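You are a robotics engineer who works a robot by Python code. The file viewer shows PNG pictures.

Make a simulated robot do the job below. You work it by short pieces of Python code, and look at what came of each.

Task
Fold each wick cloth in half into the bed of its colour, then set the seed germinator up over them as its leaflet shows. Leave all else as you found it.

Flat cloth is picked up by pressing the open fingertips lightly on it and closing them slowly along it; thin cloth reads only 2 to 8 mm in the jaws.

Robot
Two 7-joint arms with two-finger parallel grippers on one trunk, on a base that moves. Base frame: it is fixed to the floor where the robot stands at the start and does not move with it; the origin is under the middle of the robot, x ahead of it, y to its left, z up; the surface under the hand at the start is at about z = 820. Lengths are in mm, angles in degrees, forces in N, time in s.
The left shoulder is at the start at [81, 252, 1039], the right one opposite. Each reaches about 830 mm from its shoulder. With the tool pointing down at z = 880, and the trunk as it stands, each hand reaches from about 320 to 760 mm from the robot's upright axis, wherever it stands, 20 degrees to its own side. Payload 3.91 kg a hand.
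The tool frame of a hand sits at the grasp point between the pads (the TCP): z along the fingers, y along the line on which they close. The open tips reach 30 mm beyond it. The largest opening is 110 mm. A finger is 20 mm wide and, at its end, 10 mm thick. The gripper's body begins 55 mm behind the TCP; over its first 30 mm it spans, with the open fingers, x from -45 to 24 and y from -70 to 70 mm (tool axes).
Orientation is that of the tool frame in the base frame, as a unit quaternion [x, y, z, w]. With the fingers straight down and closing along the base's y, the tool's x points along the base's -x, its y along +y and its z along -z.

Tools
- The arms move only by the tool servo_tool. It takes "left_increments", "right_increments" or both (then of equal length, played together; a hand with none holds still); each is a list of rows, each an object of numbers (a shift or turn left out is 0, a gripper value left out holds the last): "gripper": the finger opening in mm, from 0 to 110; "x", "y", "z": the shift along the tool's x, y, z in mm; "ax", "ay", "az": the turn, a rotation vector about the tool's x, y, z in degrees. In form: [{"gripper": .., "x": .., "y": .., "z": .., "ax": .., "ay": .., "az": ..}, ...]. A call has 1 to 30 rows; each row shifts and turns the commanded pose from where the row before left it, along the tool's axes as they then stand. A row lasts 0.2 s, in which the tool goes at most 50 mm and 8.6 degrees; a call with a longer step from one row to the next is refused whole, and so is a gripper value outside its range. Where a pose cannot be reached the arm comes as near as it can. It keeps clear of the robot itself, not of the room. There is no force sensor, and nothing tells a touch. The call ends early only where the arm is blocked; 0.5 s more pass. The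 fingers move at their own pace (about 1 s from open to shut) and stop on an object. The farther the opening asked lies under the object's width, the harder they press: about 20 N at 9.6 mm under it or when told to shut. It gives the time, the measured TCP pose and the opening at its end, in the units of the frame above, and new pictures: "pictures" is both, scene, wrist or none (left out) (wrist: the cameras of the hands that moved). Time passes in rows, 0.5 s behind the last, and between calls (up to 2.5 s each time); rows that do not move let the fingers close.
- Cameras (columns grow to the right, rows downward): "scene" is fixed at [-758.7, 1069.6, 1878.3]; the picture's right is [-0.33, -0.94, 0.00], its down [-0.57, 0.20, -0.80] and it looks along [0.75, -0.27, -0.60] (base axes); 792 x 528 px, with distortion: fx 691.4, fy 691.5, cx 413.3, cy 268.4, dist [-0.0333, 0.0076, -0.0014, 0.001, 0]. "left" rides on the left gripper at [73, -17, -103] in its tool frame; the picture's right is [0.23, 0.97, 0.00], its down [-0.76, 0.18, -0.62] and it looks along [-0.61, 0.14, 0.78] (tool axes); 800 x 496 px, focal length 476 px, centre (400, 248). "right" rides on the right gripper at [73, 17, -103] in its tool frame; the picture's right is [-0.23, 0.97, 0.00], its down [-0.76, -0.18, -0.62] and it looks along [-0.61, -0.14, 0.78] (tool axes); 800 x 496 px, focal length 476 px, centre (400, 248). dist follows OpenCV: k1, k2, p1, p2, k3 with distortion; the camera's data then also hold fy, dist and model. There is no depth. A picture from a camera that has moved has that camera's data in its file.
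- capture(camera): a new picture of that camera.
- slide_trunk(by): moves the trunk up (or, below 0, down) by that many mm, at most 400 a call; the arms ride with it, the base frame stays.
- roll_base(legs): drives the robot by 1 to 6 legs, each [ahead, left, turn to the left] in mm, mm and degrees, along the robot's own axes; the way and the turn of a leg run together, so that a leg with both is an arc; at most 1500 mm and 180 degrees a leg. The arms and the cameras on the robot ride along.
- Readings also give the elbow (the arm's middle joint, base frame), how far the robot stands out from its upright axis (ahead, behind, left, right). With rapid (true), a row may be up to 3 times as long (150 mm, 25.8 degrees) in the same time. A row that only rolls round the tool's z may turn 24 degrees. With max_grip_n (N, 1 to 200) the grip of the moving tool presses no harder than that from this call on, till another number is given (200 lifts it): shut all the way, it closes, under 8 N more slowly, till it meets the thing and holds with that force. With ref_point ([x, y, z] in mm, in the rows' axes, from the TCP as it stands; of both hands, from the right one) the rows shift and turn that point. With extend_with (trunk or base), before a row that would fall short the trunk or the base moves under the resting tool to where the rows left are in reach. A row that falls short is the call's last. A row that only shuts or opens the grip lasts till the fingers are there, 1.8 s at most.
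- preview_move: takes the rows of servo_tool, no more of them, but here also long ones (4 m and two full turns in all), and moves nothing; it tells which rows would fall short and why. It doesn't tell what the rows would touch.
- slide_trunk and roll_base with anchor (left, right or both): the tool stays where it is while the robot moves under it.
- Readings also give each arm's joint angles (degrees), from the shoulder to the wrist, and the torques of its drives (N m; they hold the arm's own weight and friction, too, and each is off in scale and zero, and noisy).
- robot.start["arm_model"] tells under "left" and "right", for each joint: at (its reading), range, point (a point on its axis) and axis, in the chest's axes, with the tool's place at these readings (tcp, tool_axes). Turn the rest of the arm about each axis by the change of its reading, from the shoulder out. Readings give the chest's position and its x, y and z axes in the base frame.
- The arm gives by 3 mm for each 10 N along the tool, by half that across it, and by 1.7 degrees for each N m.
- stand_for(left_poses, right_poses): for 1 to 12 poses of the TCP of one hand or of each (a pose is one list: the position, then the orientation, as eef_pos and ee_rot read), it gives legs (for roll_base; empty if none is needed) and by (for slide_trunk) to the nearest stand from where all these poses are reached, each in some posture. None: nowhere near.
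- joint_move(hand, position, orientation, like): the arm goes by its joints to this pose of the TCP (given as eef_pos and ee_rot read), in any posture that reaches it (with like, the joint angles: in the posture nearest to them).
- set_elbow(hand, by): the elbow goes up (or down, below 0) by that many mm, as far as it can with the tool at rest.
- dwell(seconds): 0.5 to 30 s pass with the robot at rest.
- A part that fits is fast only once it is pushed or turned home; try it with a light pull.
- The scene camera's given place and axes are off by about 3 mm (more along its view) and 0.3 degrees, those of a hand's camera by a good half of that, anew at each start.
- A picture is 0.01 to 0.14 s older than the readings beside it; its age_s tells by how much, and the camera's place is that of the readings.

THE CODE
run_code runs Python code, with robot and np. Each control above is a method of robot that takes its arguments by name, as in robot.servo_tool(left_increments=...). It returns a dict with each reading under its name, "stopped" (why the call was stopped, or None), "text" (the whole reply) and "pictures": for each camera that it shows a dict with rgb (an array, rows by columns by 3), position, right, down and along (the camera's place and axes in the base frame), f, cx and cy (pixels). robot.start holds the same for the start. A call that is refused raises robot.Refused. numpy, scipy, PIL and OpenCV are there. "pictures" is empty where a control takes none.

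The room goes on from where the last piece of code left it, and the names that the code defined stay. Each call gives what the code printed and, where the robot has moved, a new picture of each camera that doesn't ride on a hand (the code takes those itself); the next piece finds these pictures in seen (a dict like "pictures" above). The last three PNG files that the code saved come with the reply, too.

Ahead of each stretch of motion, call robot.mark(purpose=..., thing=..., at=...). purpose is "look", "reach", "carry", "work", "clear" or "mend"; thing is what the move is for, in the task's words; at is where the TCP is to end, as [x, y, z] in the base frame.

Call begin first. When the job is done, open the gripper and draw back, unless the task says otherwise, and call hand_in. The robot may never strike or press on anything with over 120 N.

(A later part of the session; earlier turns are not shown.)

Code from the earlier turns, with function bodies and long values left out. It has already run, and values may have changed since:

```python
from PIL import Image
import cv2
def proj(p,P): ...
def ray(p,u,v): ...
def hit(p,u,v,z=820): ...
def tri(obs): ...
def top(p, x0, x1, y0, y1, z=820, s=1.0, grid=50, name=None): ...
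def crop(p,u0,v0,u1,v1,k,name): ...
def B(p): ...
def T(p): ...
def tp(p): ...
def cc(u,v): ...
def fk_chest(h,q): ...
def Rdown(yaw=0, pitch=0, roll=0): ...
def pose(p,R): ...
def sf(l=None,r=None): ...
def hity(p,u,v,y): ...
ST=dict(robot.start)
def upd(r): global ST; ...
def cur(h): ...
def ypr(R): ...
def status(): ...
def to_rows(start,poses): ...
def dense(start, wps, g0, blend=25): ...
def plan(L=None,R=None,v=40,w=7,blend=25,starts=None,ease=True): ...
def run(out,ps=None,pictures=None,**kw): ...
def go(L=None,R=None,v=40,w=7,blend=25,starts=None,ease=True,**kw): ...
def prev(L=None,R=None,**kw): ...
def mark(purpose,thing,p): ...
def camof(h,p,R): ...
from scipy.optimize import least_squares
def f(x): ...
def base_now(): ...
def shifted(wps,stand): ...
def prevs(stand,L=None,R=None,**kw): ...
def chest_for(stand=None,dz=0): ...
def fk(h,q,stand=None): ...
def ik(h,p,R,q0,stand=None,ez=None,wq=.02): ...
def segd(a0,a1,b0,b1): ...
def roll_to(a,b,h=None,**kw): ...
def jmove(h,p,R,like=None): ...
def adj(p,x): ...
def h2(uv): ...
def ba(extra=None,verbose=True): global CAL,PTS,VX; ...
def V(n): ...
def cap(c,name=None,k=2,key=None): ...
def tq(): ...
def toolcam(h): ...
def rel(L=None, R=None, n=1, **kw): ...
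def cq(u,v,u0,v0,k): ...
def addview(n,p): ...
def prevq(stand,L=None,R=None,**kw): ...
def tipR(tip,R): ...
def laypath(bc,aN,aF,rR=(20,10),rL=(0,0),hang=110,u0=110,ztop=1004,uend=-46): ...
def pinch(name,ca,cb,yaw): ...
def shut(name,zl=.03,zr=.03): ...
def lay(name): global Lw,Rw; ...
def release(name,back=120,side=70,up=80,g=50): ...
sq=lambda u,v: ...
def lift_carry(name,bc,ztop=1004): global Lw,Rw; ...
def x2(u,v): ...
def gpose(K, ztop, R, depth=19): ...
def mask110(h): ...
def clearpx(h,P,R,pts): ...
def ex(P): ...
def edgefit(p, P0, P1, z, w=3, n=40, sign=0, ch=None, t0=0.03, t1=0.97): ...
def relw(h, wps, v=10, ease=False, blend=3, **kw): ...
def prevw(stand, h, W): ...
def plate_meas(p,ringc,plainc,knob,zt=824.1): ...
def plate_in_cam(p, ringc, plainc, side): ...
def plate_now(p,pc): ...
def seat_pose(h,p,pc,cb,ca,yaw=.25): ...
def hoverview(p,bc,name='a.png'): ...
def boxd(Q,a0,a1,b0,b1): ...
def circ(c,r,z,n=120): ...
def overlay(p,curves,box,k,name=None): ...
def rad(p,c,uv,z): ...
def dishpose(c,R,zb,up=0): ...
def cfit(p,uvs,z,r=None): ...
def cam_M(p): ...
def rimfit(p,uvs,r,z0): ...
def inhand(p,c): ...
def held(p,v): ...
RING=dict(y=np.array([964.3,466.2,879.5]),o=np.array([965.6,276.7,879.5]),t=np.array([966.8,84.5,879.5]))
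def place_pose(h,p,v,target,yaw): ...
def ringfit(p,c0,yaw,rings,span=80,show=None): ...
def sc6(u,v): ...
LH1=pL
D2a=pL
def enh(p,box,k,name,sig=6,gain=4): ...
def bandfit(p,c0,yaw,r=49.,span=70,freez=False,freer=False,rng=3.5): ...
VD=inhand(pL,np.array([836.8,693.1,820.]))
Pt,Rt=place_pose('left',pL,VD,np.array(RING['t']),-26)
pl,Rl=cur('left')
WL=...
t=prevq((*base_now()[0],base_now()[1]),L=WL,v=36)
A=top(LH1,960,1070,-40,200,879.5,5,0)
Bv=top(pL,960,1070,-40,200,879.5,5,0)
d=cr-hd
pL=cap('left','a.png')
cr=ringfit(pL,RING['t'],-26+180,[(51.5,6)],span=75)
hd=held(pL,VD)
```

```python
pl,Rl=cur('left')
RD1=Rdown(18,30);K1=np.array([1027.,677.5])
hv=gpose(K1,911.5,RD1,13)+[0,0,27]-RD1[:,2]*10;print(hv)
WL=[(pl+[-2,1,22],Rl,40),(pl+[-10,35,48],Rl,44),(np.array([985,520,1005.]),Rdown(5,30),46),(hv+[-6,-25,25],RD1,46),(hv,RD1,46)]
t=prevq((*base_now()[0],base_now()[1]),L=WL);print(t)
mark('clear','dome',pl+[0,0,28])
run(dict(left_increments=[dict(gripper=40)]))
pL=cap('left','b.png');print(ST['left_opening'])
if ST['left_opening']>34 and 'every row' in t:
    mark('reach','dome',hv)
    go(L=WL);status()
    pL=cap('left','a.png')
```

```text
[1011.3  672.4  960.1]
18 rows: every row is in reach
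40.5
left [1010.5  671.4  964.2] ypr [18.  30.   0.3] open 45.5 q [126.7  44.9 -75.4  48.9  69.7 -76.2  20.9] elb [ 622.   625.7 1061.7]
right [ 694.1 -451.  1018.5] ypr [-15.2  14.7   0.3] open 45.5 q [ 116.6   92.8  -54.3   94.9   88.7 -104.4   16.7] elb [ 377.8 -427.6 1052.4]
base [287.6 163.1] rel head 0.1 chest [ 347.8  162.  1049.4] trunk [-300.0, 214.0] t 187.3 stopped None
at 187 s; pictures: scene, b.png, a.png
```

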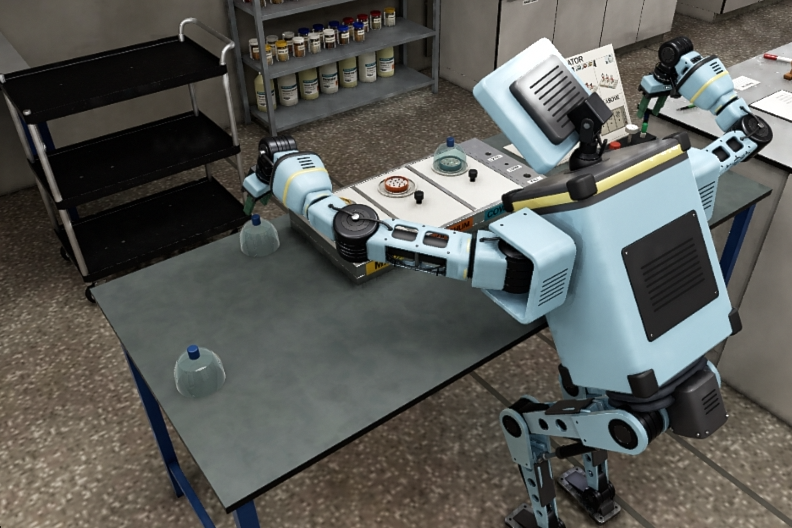

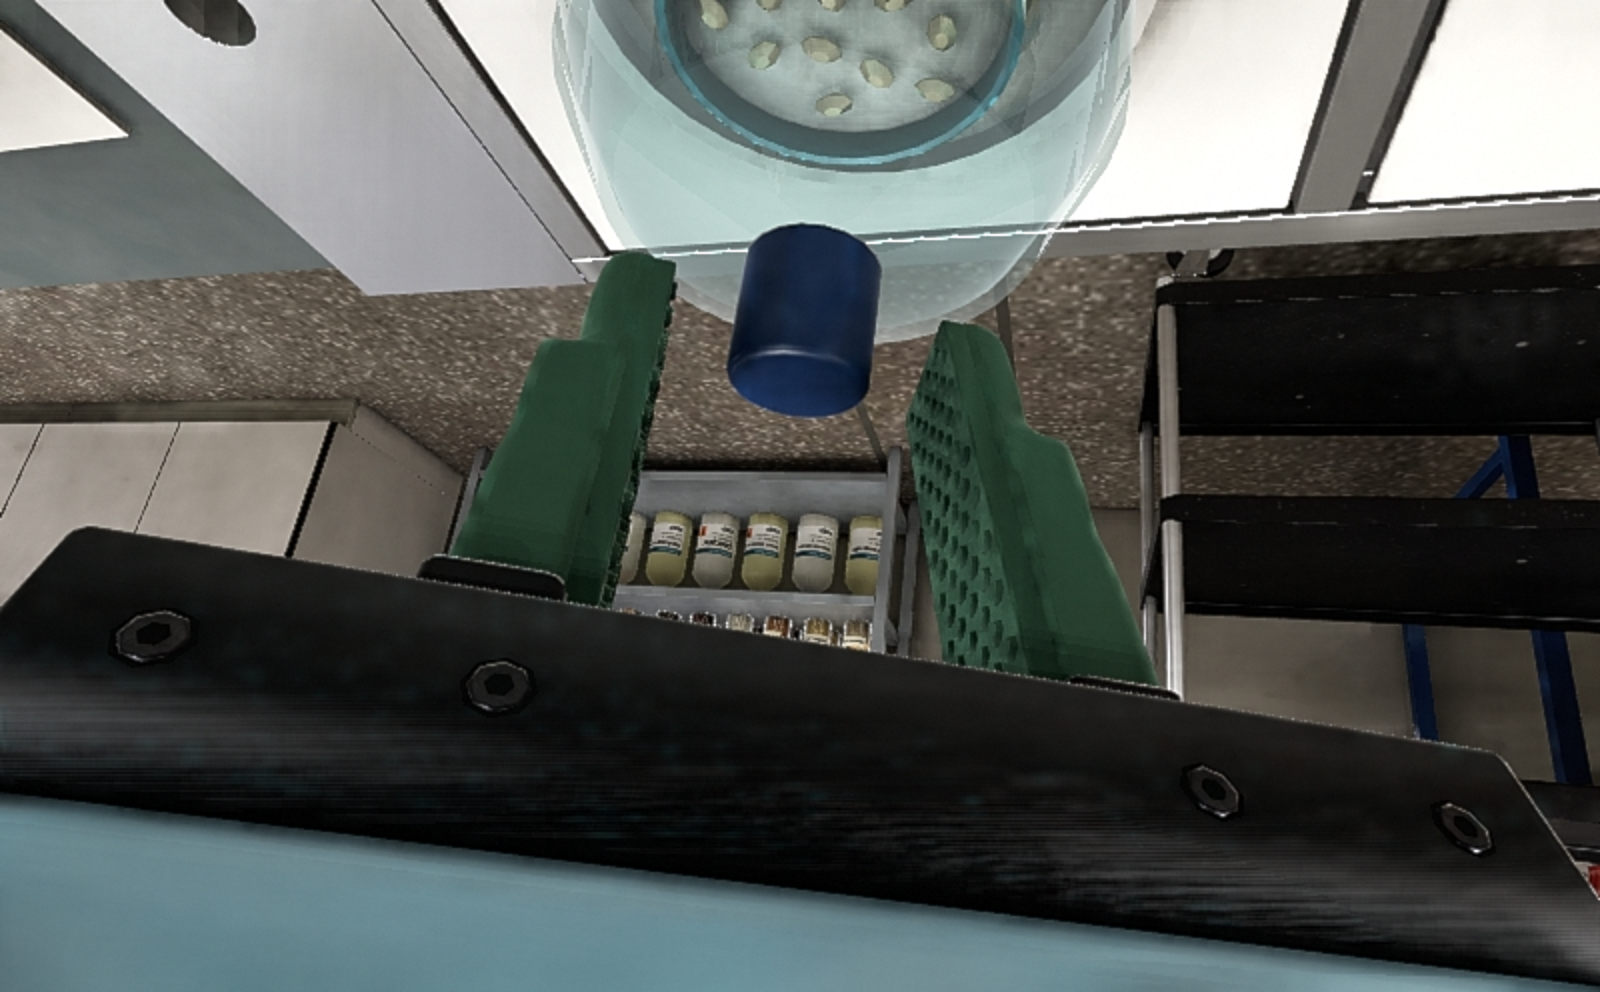

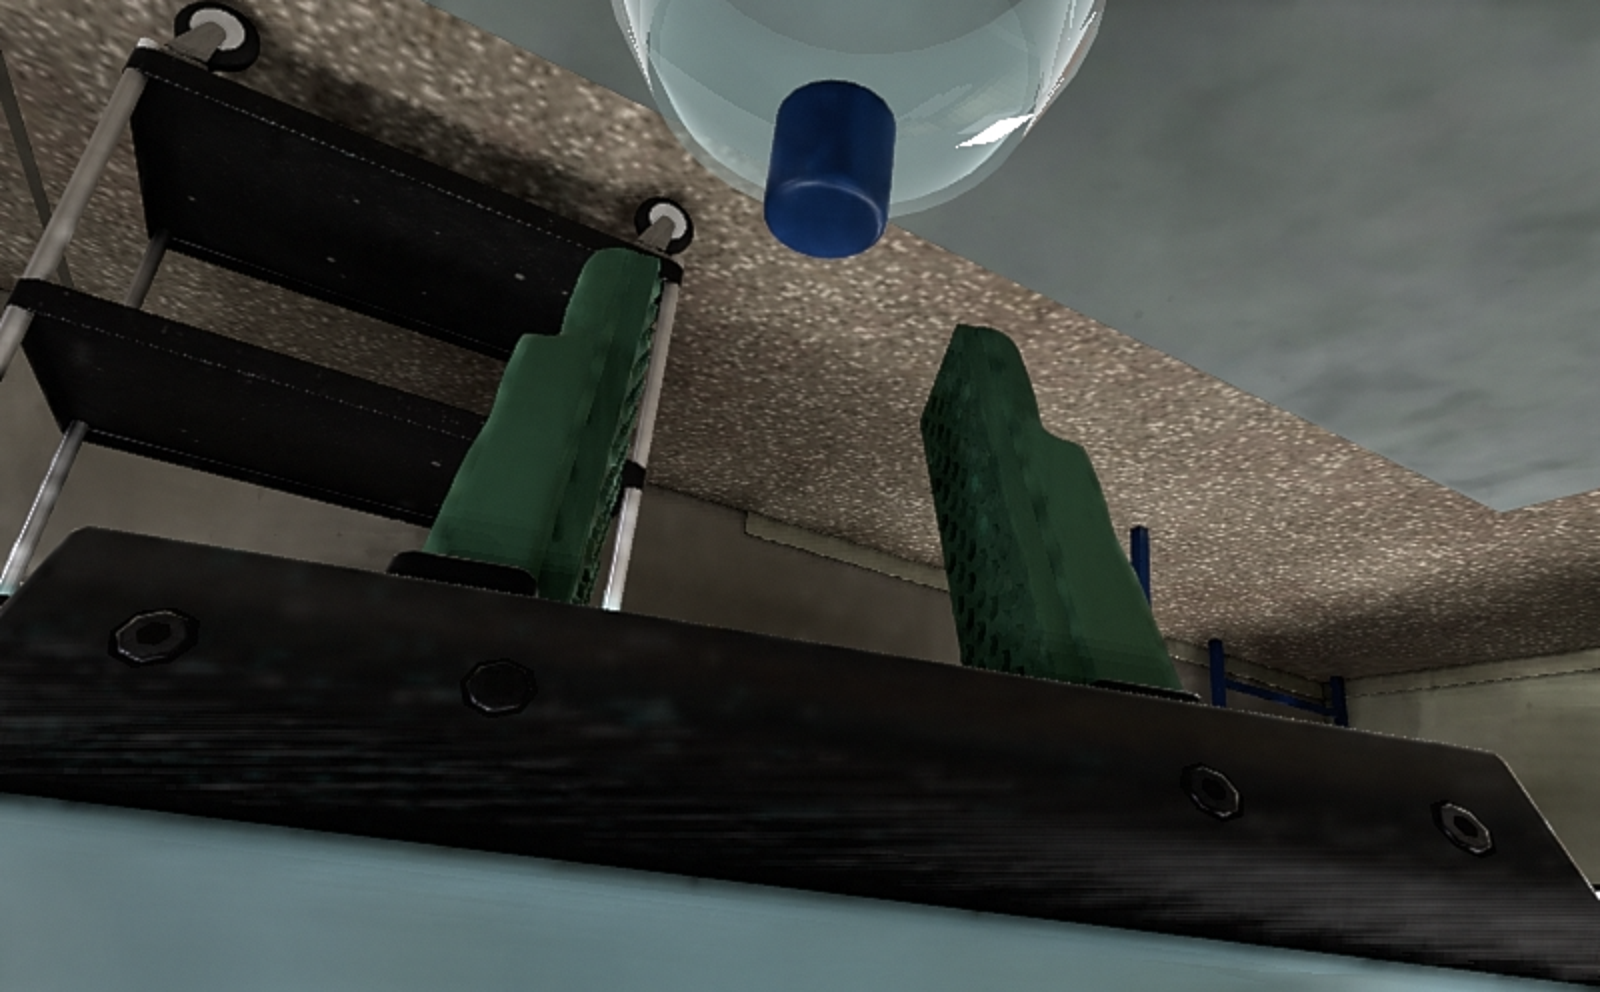

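```python
def silfit(p,mask,prof,c0,freez=True,name=None,excl=None):
    # prof: [(r,dz from top)], convex body of revolution, upright
    n,lab=cv2.connectedComponents(mask.astype(np.uint8));u=proj(p,np.array([c0])+[0,0,-4])[0]
    ys,xs=np.nonzero(lab);i=np.argmin((xs-u[0])**2+(ys-u[1])**2);m=(lab==lab[ys[i],xs[i]]).astype(np.uint8)
    big=cv2.resize(cv2.GaussianBlur(m.astype(np.float32),(0,0),.7),None,fx=4,fy=4,interpolation=cv2.INTER_LINEAR)>.5
    cn=max(cv2.findContours(big.astype(np.uint8),cv2.RETR_EXTERNAL,cv2.CHAIN_APPROX_NONE)[0],key=len)[::4,0].astype(float);cn=(cn+.5)/4-.5
    cn=cn[cn[:,1]>2]
    if excl is not None: cn=cn[~excl(cn)]
    def model(x): return np.vstack([circ(x,r,x[2]+dz,48) for r,dz in prof])
    def f(x):
        x=np.array([x[0],x[1],x[2] if freez else c0[2]]);uv=proj(p,model(x));from scipy.spatial import ConvexHull
        E=ConvexHull(uv).equations;return (cn@E[:,:2].T+E[:,2]).max(1)
    s=least_squares(f,np.array(c0,float),loss='cauchy',f_scale=.6,diff_step=None,x_scale=1.);x=s.x
    if not freez: x[2]=c0[2]
    print('sil',x,'med px',np.median(np.abs(s.fun)).round(2))
    if name:
        u0,v0=np.maximum(cn.min(0)-25,0).astype(int);u1,v1=(cn.max(0)+25).astype(int);overlay(p,[(model(x),(255,255,0))],(u0,v0,u1,v1),6,name)
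    return x
def bluem(p):
    r,g,b=[p['rgb'][...,i].astype(float) for i in range(3)]
    return cv2.morphologyEx(((b>g*1.25+3)&(b>r*1.3+3)).astype(np.uint8),cv2.MORPH_CLOSE,np.ones((5,5)))>0
KP=[(9.5,0),(10.6,-.5),(11,-1.5),(11,-20)]
silfit(D2a,bluem(D2a),KP,[834.8,693.4,911.5])
silfit(D2a,bluem(D2a),KP,[834.8,693.4,911.5],False)
K=silfit(pL,bluem(pL),KP,[1027,677.5,911.5],name='a.png')
K_=silfit(pL,bluem(pL),KP,[1027,677.5,911.5],False)
```

```text
sil [833.4 693.1 913.3] med px 0.84
sil [836.  693.9 911.5] med px 0.89
sil [1024.8  677.7  912.2] med px 0.81
sil [1025.5  678.1  911.5] med px 0.88
at 187 s; pictures: a.png
```

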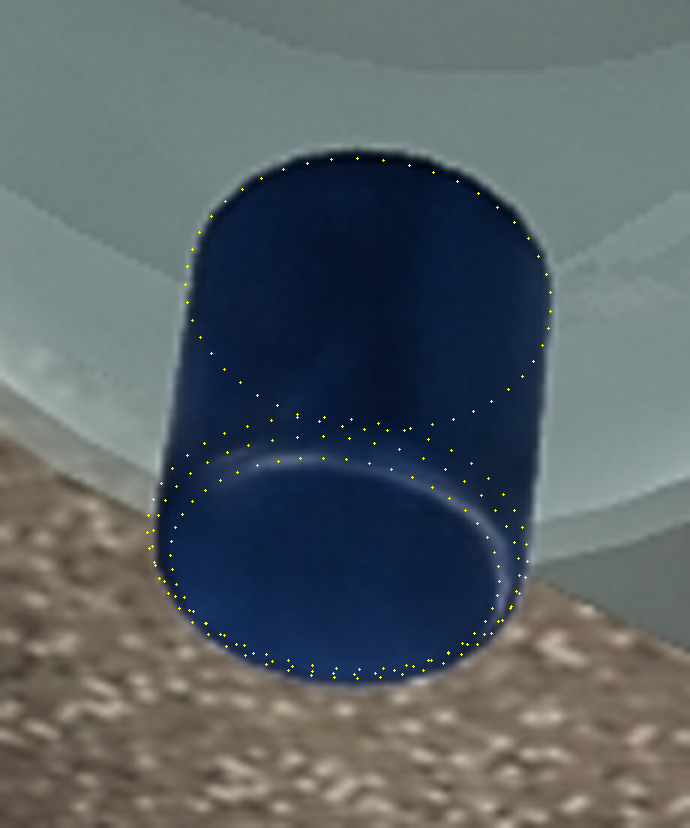

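```python
K=np.array([1024.6,677.7,911.5])
g=gpose(K,K[2],RD1,13);print(g)
mark('reach','dome',g)
go(L=[(g+[0,0,14],RD1,42),(g,RD1,36)],v=14,blend=3)
run(dict(left_increments=[dict(gripper=8)]))
status()
pL=cap('left','a.png');D1b=pL
q=enh(pL,(270,0,580,220),5,None,gain=8)
c1=bandfit(pL,[K[0]+1,K[1],820.5],18,freez=True);c3=bandfit(pL,[K[0]+1,K[1],820.5],18)
overlay(q,[(circ(c3,50,820.5),(255,0,255)),(circ(c3,48,820.5),(0,255,0))],(270,0,580,120),5,'b.png')
```

```text
[1013.6  674.1  924.5]
left [1012.6  674.6  922.8] ypr [18.  29.9  0.1] open 20.4 q [122.1  45.7 -74.7  49.9  69.  -72.2  21.8] elb [ 618.3  630.2 1037.9]
right [ 694.2 -450.8 1018.6] ypr [-15.2  14.7   0.3] open 45.5 q [ 116.6   92.8  -54.3   94.9   88.7 -104.4   16.7] elb [ 377.8 -427.6 1052.4]
base [287.6 163.1] rel head 0.1 chest [ 347.8  162.2 1049.4] trunk [-300.0, 214.0] t 189.5 stopped None
band [1026.3  678.   819.4] r 49.0 n 52 med 0.08
band [1025.1  677.4  820.5] r 49.0 n 52 med 0.08
at 190 s; pictures: scene, a.png, b.png
```

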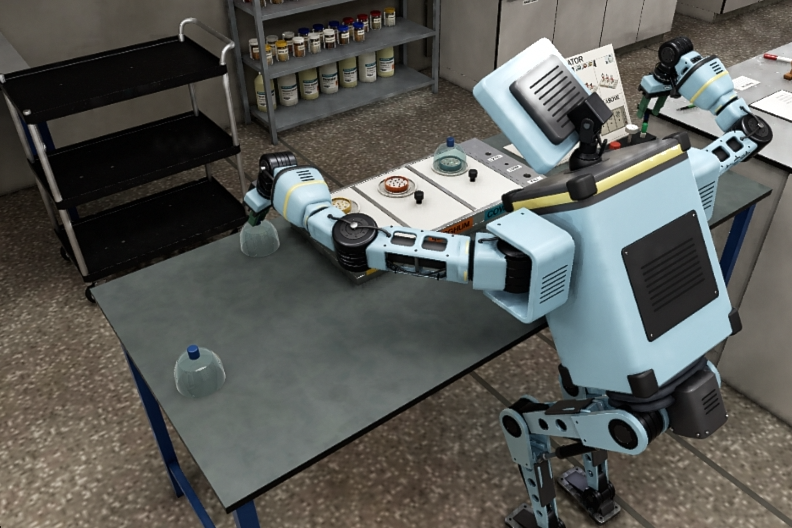

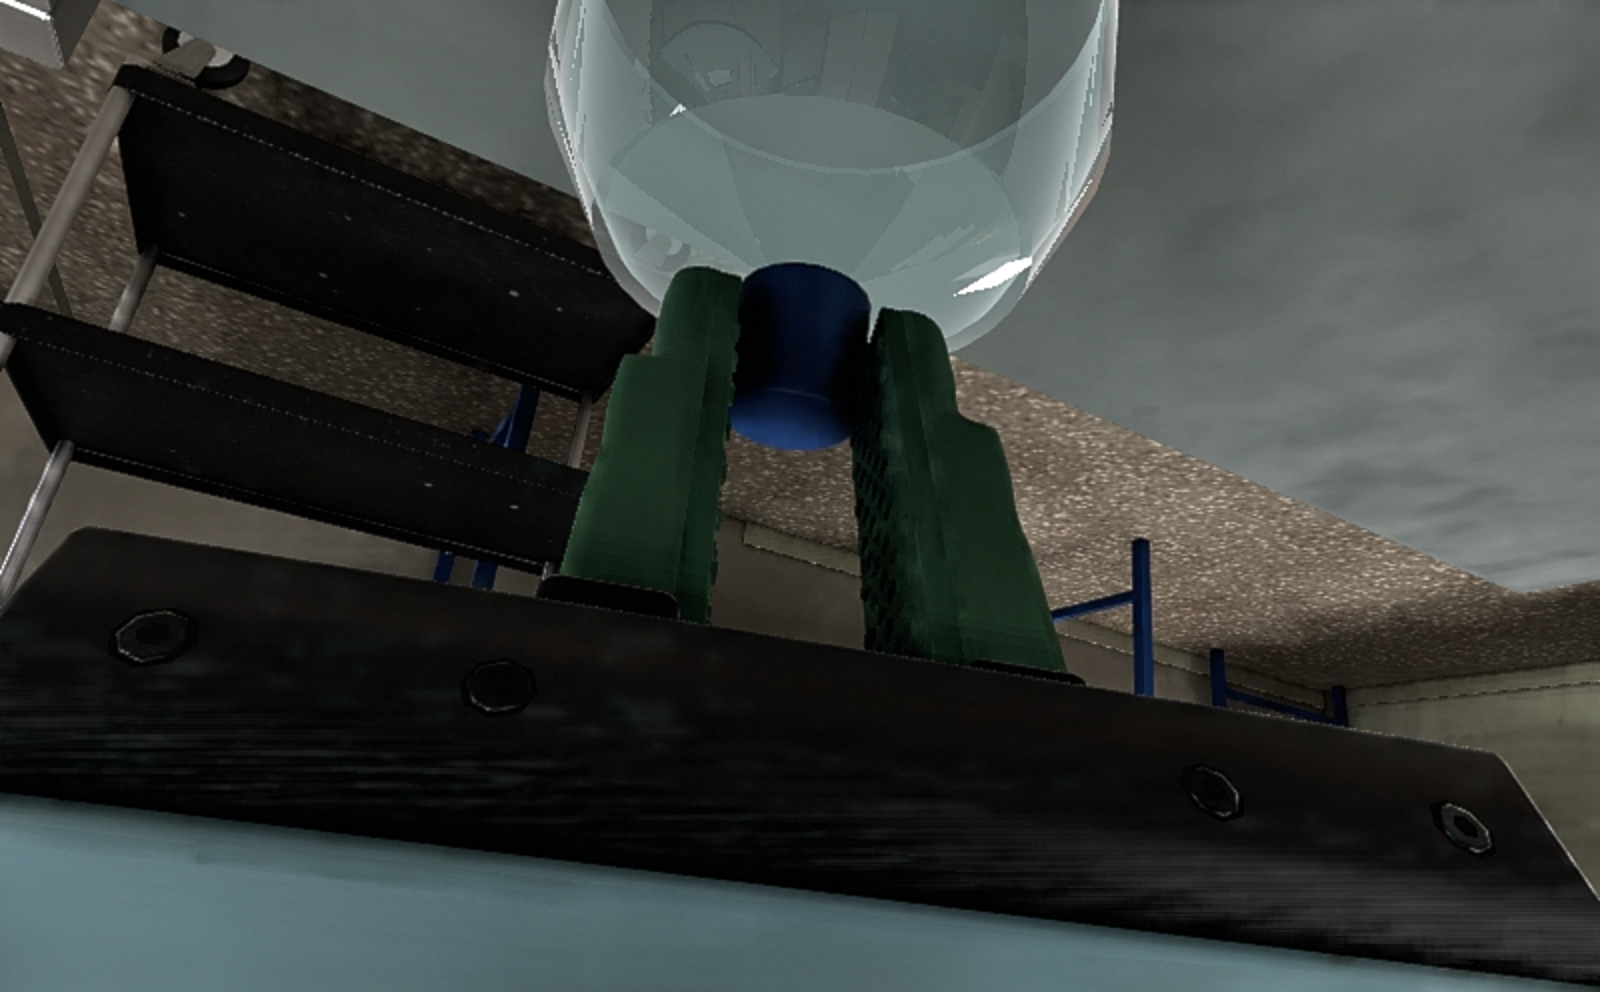

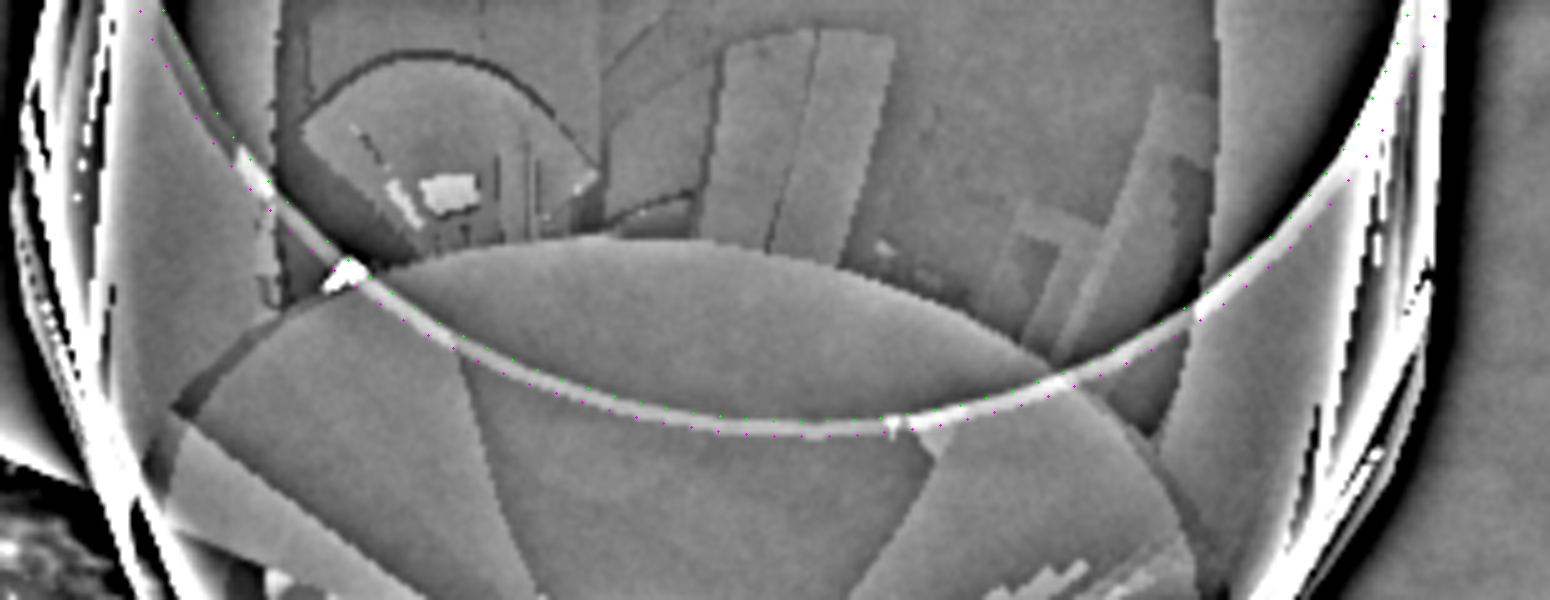

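```python
VD=inhand(pL,(c1+c3)/2);print(VD)
RING['o']=np.array([964.9,275.5,879.5])
Pt,Rt=place_pose('left',pL,VD,np.array(RING['o']),-10);print(Pt)
pl,Rl=cur('left')
WL=[(pl+[-3,0,45],Rl),(pl+[-25,-18,118],Rl),(np.array([965,450,1045.]),Rdown(2,30)),(Pt+[0,8,58],Rt),(Pt+[0,0,35],Rt),(Pt+[0,0,13],Rt)]
t=prevq((*base_now()[0],base_now()[1]),L=WL,v=36);print(t)
if 'every row' in t:
    mark('carry','dome',Pt)
    go(L=WL,v=36,blend=22);status()
    pL=cap('left','a.png')
    cr=ringfit(pL,RING['o'],-10+180,[(51.5,6)],span=75)
    hd=held(pL,VD);print('ring-dome',cr-hd)
    overlay(pL,[(circ(cr,51.5,cr[2]+6),(255,0,0)),(circ(hd,48,hd[2]),(0,160,0)),(circ(hd,50,hd[2]),(0,0,255))],(270,0,570,120),5,'b.png')
```

```text
[  8.4 -95.9 180.7]
[951.8 279.  982.3]
17 rows: every row is in reach
left [952.3 278.3 994.3] ypr [-9.7 30.   0.1] open 20.4 q [129.3  25.4 -77.5  82.5  71.2 -84.8  46.2] elb [ 676.6  530.8 1078.2]
right [ 694.2 -450.8 1018.5] ypr [-15.2  14.7   0.3] open 45.5 q [ 117.8   92.8  -55.6   94.9   88.6 -104.3   16.7] elb [ 376.4 -425.7 1055.2]
base [287.6 163.1] rel head 0.1 chest [ 348.   161.3 1049.9] trunk [-300.0, 214.0] t 193.3 stopped None
ring [966.2 275.9 878.7] n 37 med 0.08
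ring-dome [  0.6   0.1 -13.6]
at 193 s; pictures: scene, a.png, b.png
```

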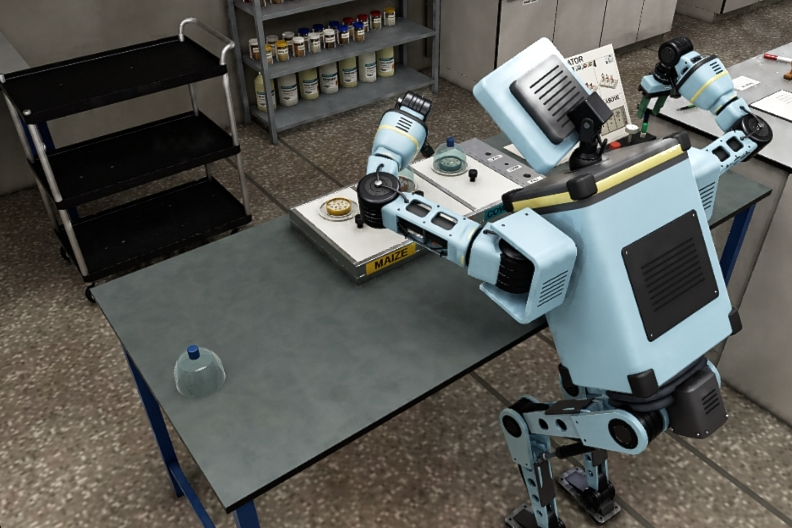

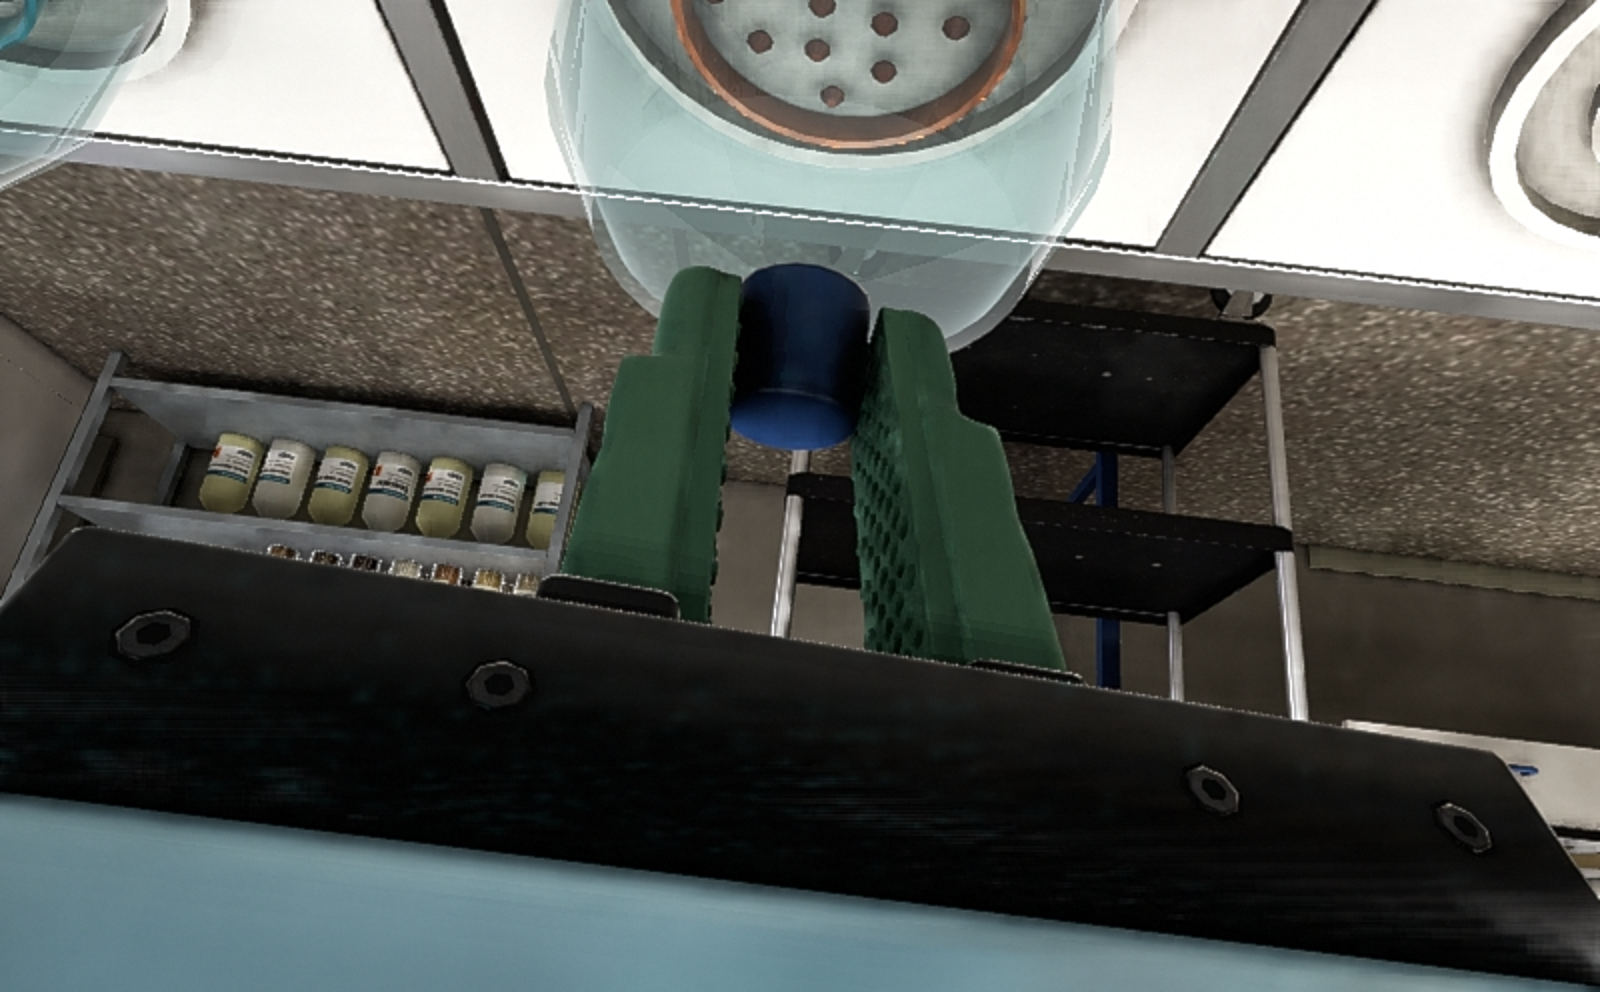

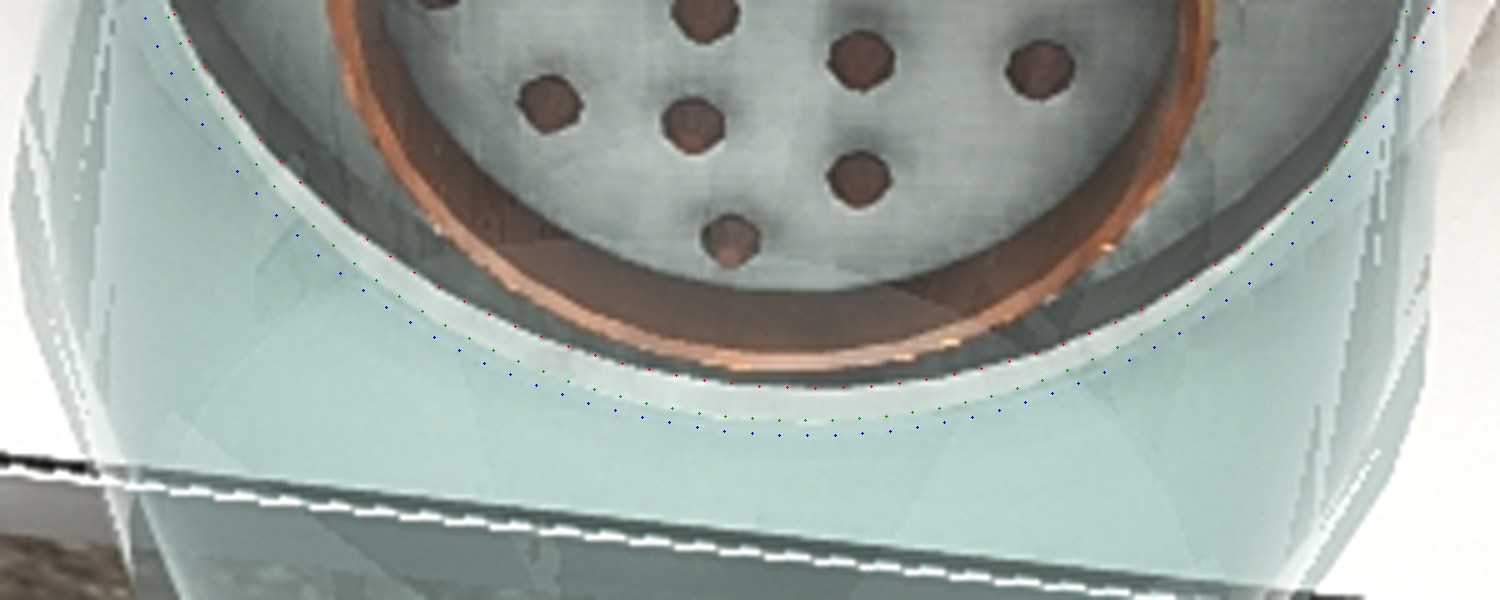

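```python
d=cr-hd
relw('left',[((d[0]*.6,d[1],-3),0),((d[0]*.6,d[1],d[2]-.2),0)],v=3.6,blend=.5)
status()
pL=cap('left','a.png')
cr=ringfit(pL,RING['o'],-10+180,[(51.5,6)],span=75)
hd=held(pL,VD);print('ring-dome',cr-hd)
overlay(pL,[(circ(cr,51.5,cr[2]+6),(255,0,0)),(circ(hd,48,hd[2]),(0,160,0)),(circ(hd,50,hd[2]),(0,0,255))],(260,0,580,130),5,'b.png')
```

```text
left [950.9 279.  986.7] ypr [-9.9 30.7 -0.2] open 20.4 q [128.2  26.  -77.6  83.6  70.  -83.7  46.8] elb [ 677.9  533.6 1068.7]
right [ 692.7 -450.7 1019.6] ypr [-15.2  14.7   0.5] open 45.5 q [ 117.8   92.8  -55.6   94.9   88.7 -104.3   16.7] elb [ 376.4 -425.7 1055.2]
base [287.6 163.1] rel head 0.1 chest [ 347.2  160.3 1049.3] trunk [-300.0, 214.0] t 194.4 stopped None
ring [965.5 276.1 877.7] n 39 med 0.08
ring-dome [-0.6  0.6 -5.4]
at 194 s; pictures: scene, a.png, b.png
```

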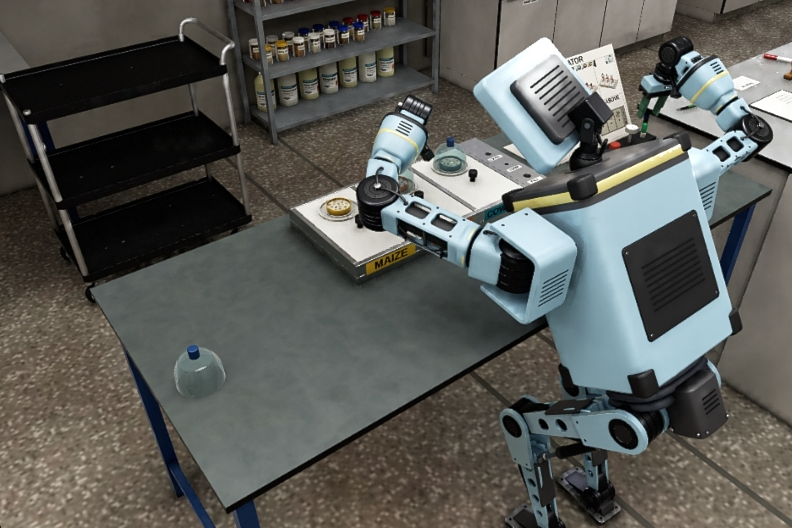

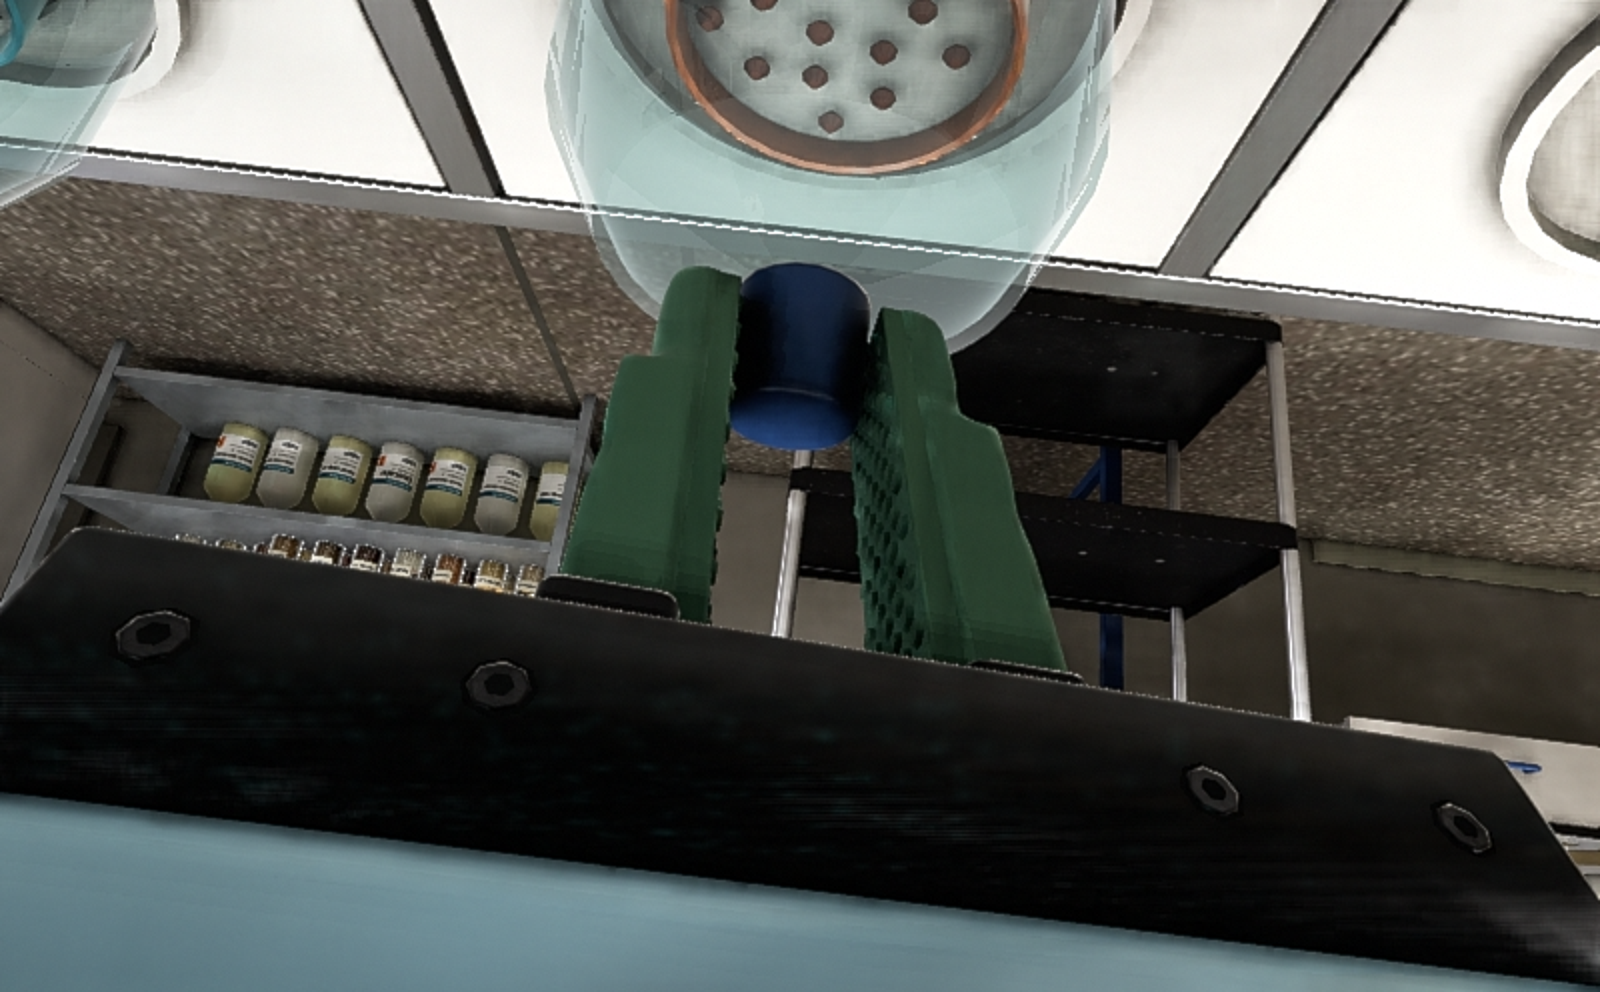

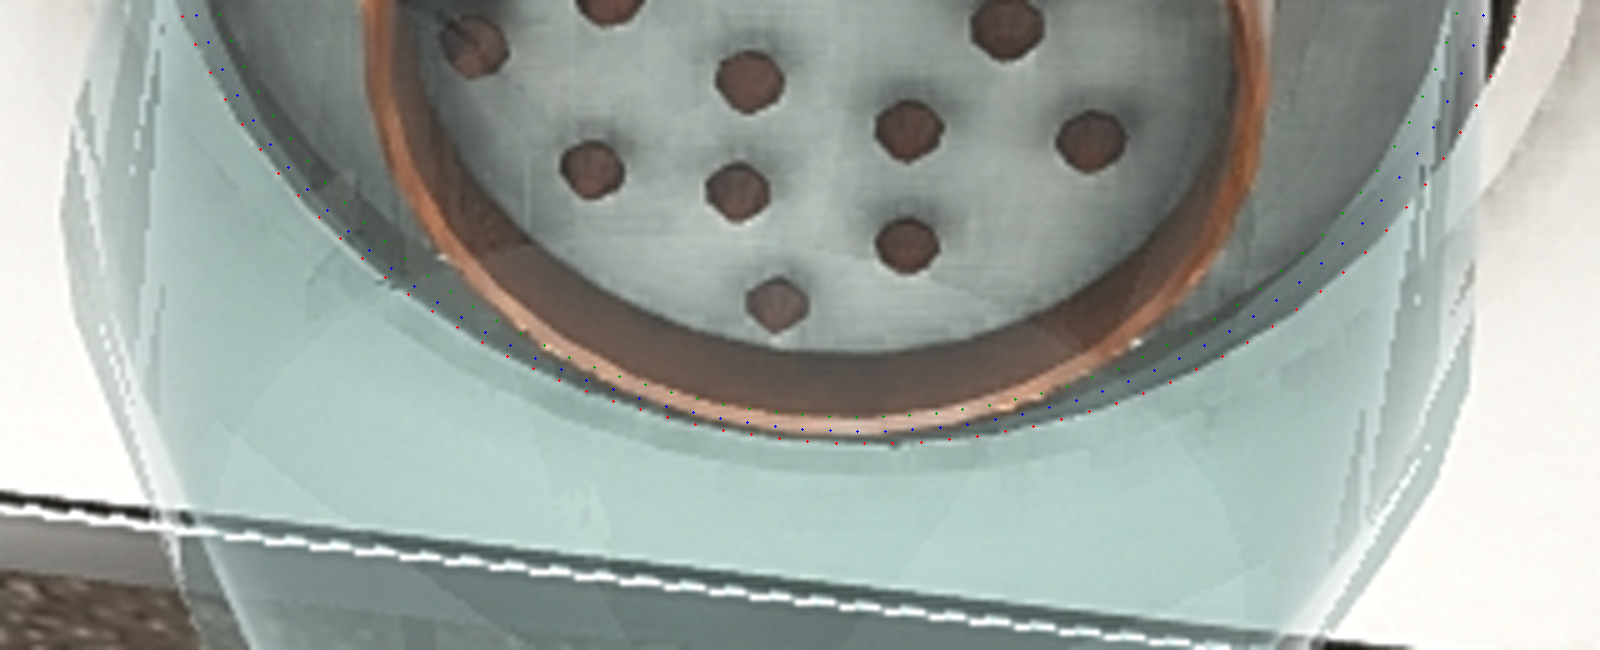

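```python
tq()
mark('mend','dome',cur('left')[0]+[-.5,.8,0])
relw('left',[((0,0,5.5),0),((-.5,.8,6.3),0)],v=5,blend=.5)
status();tq()
pL=cap('left','a.png')
cr=ringfit(pL,RING['o'],-10+180,[(51.5,6)],span=75)
hd=held(pL,VD);print('ring-dome',cr-hd)
overlay(pL,[(circ(cr,51.5,cr[2]+6),(255,0,0)),(circ(hd,48,hd[2]),(0,160,0)),(circ(hd,50,hd[2]),(0,0,255))],(260,0,580,130),5,'b.png')
```

```text
left tq [20.69, 0.44, 7.84, -0.17, -0.06, 0.09, 0.0]
right tq [5.89, 2.63, 7.12, 0.03, -0.09, 0.53, 0.25]
left [952.7 279.4 986.4] ypr [-9.8 30.1 -0. ] open 20.4 q [128.3  25.7 -77.4  83.   70.5 -84.2  46.3] elb [ 677.1  531.7 1069.4]
right [ 692.8 -452.1 1018.7] ypr [-15.3  14.8   0.4] open 45.5 q [ 117.8   92.9  -55.6   94.9   88.6 -104.3   16.7] elb [ 376.4 -425.7 1055.2]
base [287.6 163.1] rel head 0.1 chest [ 348.9  161.8 1049.6] trunk [-300.0, 214.0] t 194.9 stopped None
left tq [26.83, 0.48, 10.92, -0.39, -0.73, 0.06, -0.02]
right tq [6.55, 2.02, 7.2, -0.09, -0.07, 0.41, 0.22]
ring [964.4 276.7 878.5] n 39 med 0.09
ring-dome [-1.   0.3 -5.6]
at 195 s; pictures: scene, a.png, b.png
```

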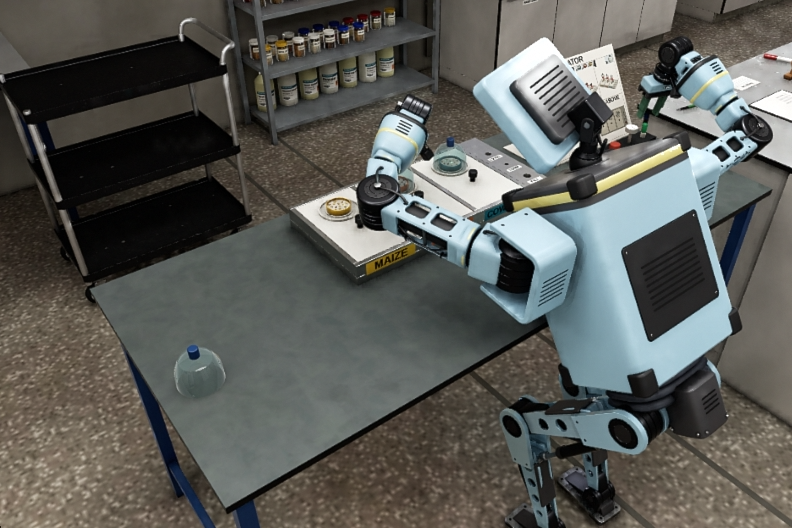

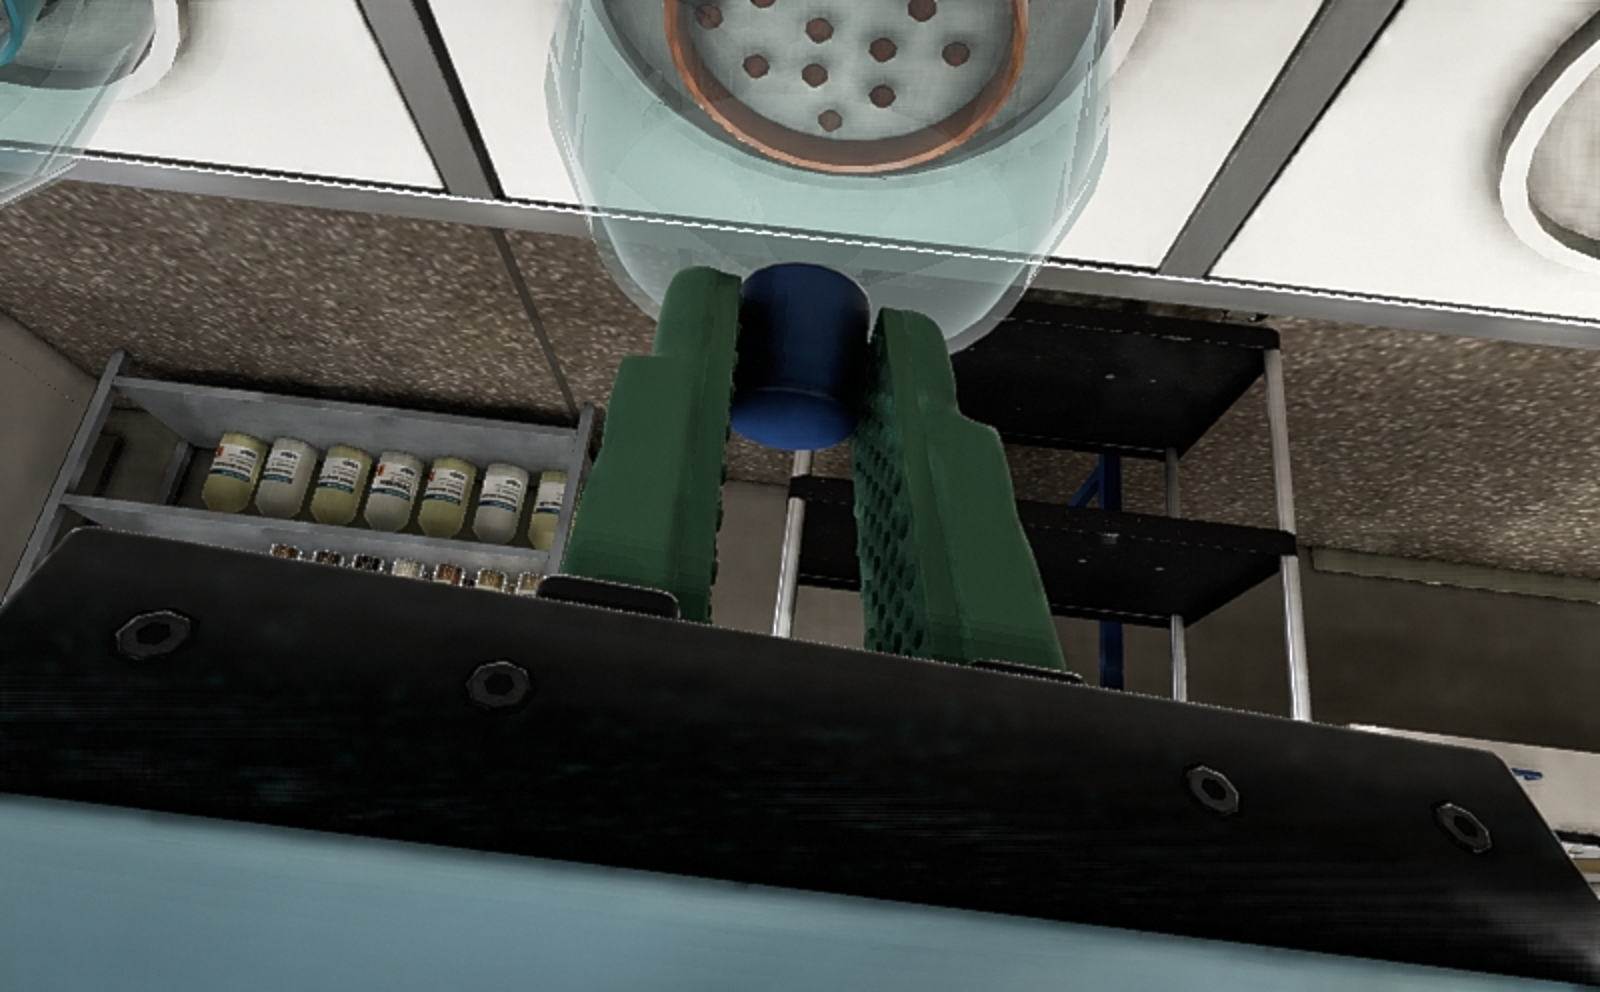

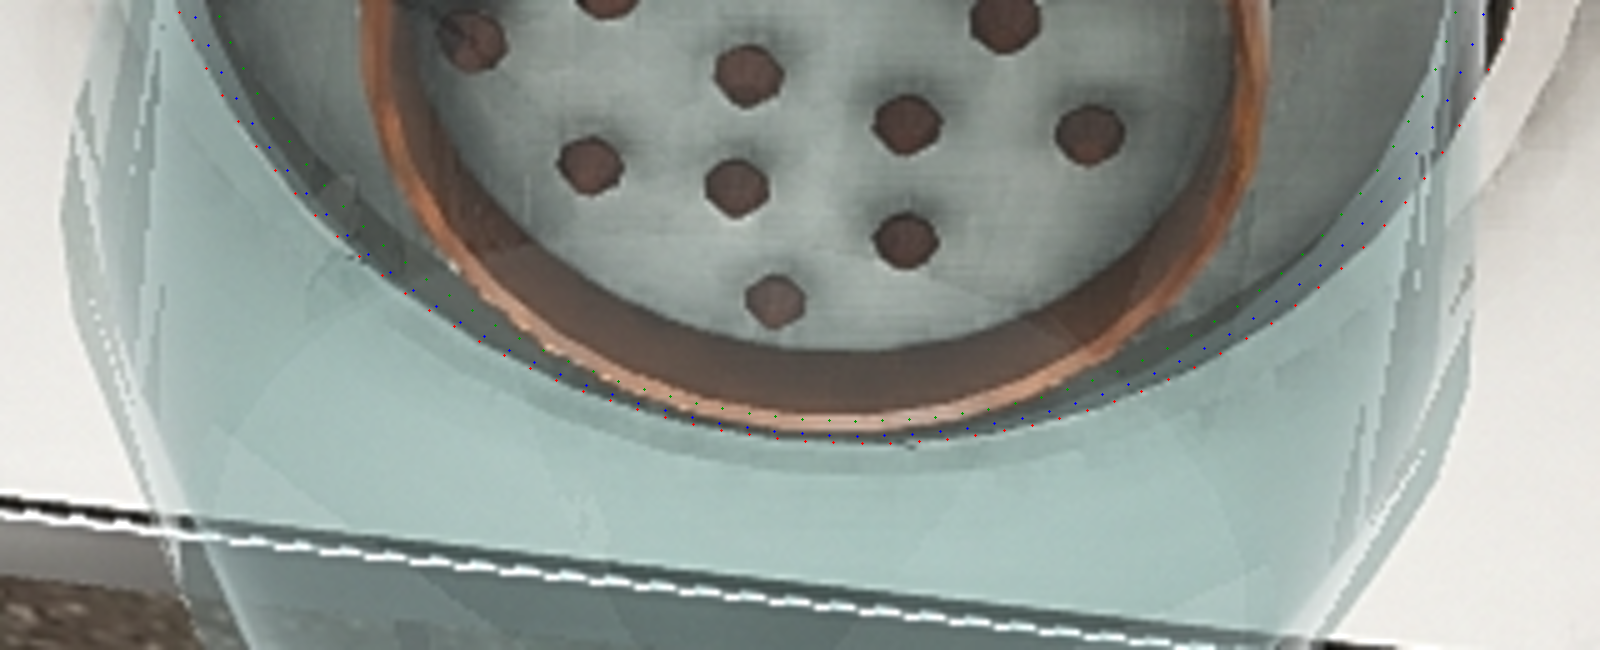

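```python
mark('carry','dome',cur('left')[0]+[-1.2,.6,-6])
relw('left',[((-1.2,.6,.8),0),((-1.2,.6,-6.2),0)],v=1.9,blend=.2)
status();tq()
pL=cap('left','a.png')
cr=ringfit(pL,RING['o'],-10+180,[(51.5,6)],span=75)
hd=held(pL,VD);print('ring-dome',cr-hd)
overlay(pL,[(circ(cr,51.5,cr[2]+6),(255,0,0)),(circ(hd,48,hd[2]),(0,160,0)),(circ(hd,50,hd[2]),(0,0,255))],(260,0,580,130),5,'b.png')
```

```text
left [948.9 279.9 985.7] ypr [-9.9 30.6  0.3] open 20.4 q [128.1  26.  -77.6  84.1  69.8 -84.3  47. ] elb [ 674.2  530.7 1070.6]
right [ 692.3 -452.1 1019. ] ypr [-15.2  14.8   0.5] open 45.5 q [ 117.8   92.8  -55.6   94.9   88.6 -104.3   16.7] elb [ 376.4 -425.7 1055.2]
base [287.6 163.1] rel head 0.1 chest [ 348.4  160.8 1050.1] trunk [-300.0, 214.0] t 196.3 stopped None
left tq [20.61, 0.92, 7.58, -0.43, -0.05, -0.04, 0.13]
right tq [5.91, 2.66, 6.96, -0.1, -0.12, 0.48, 0.22]
ring [965.9 275.8 879.5] n 40 med 0.08
ring-dome [ 1.5 -0.9 -5.1]
at 196 s; pictures: scene, a.png, b.png
```

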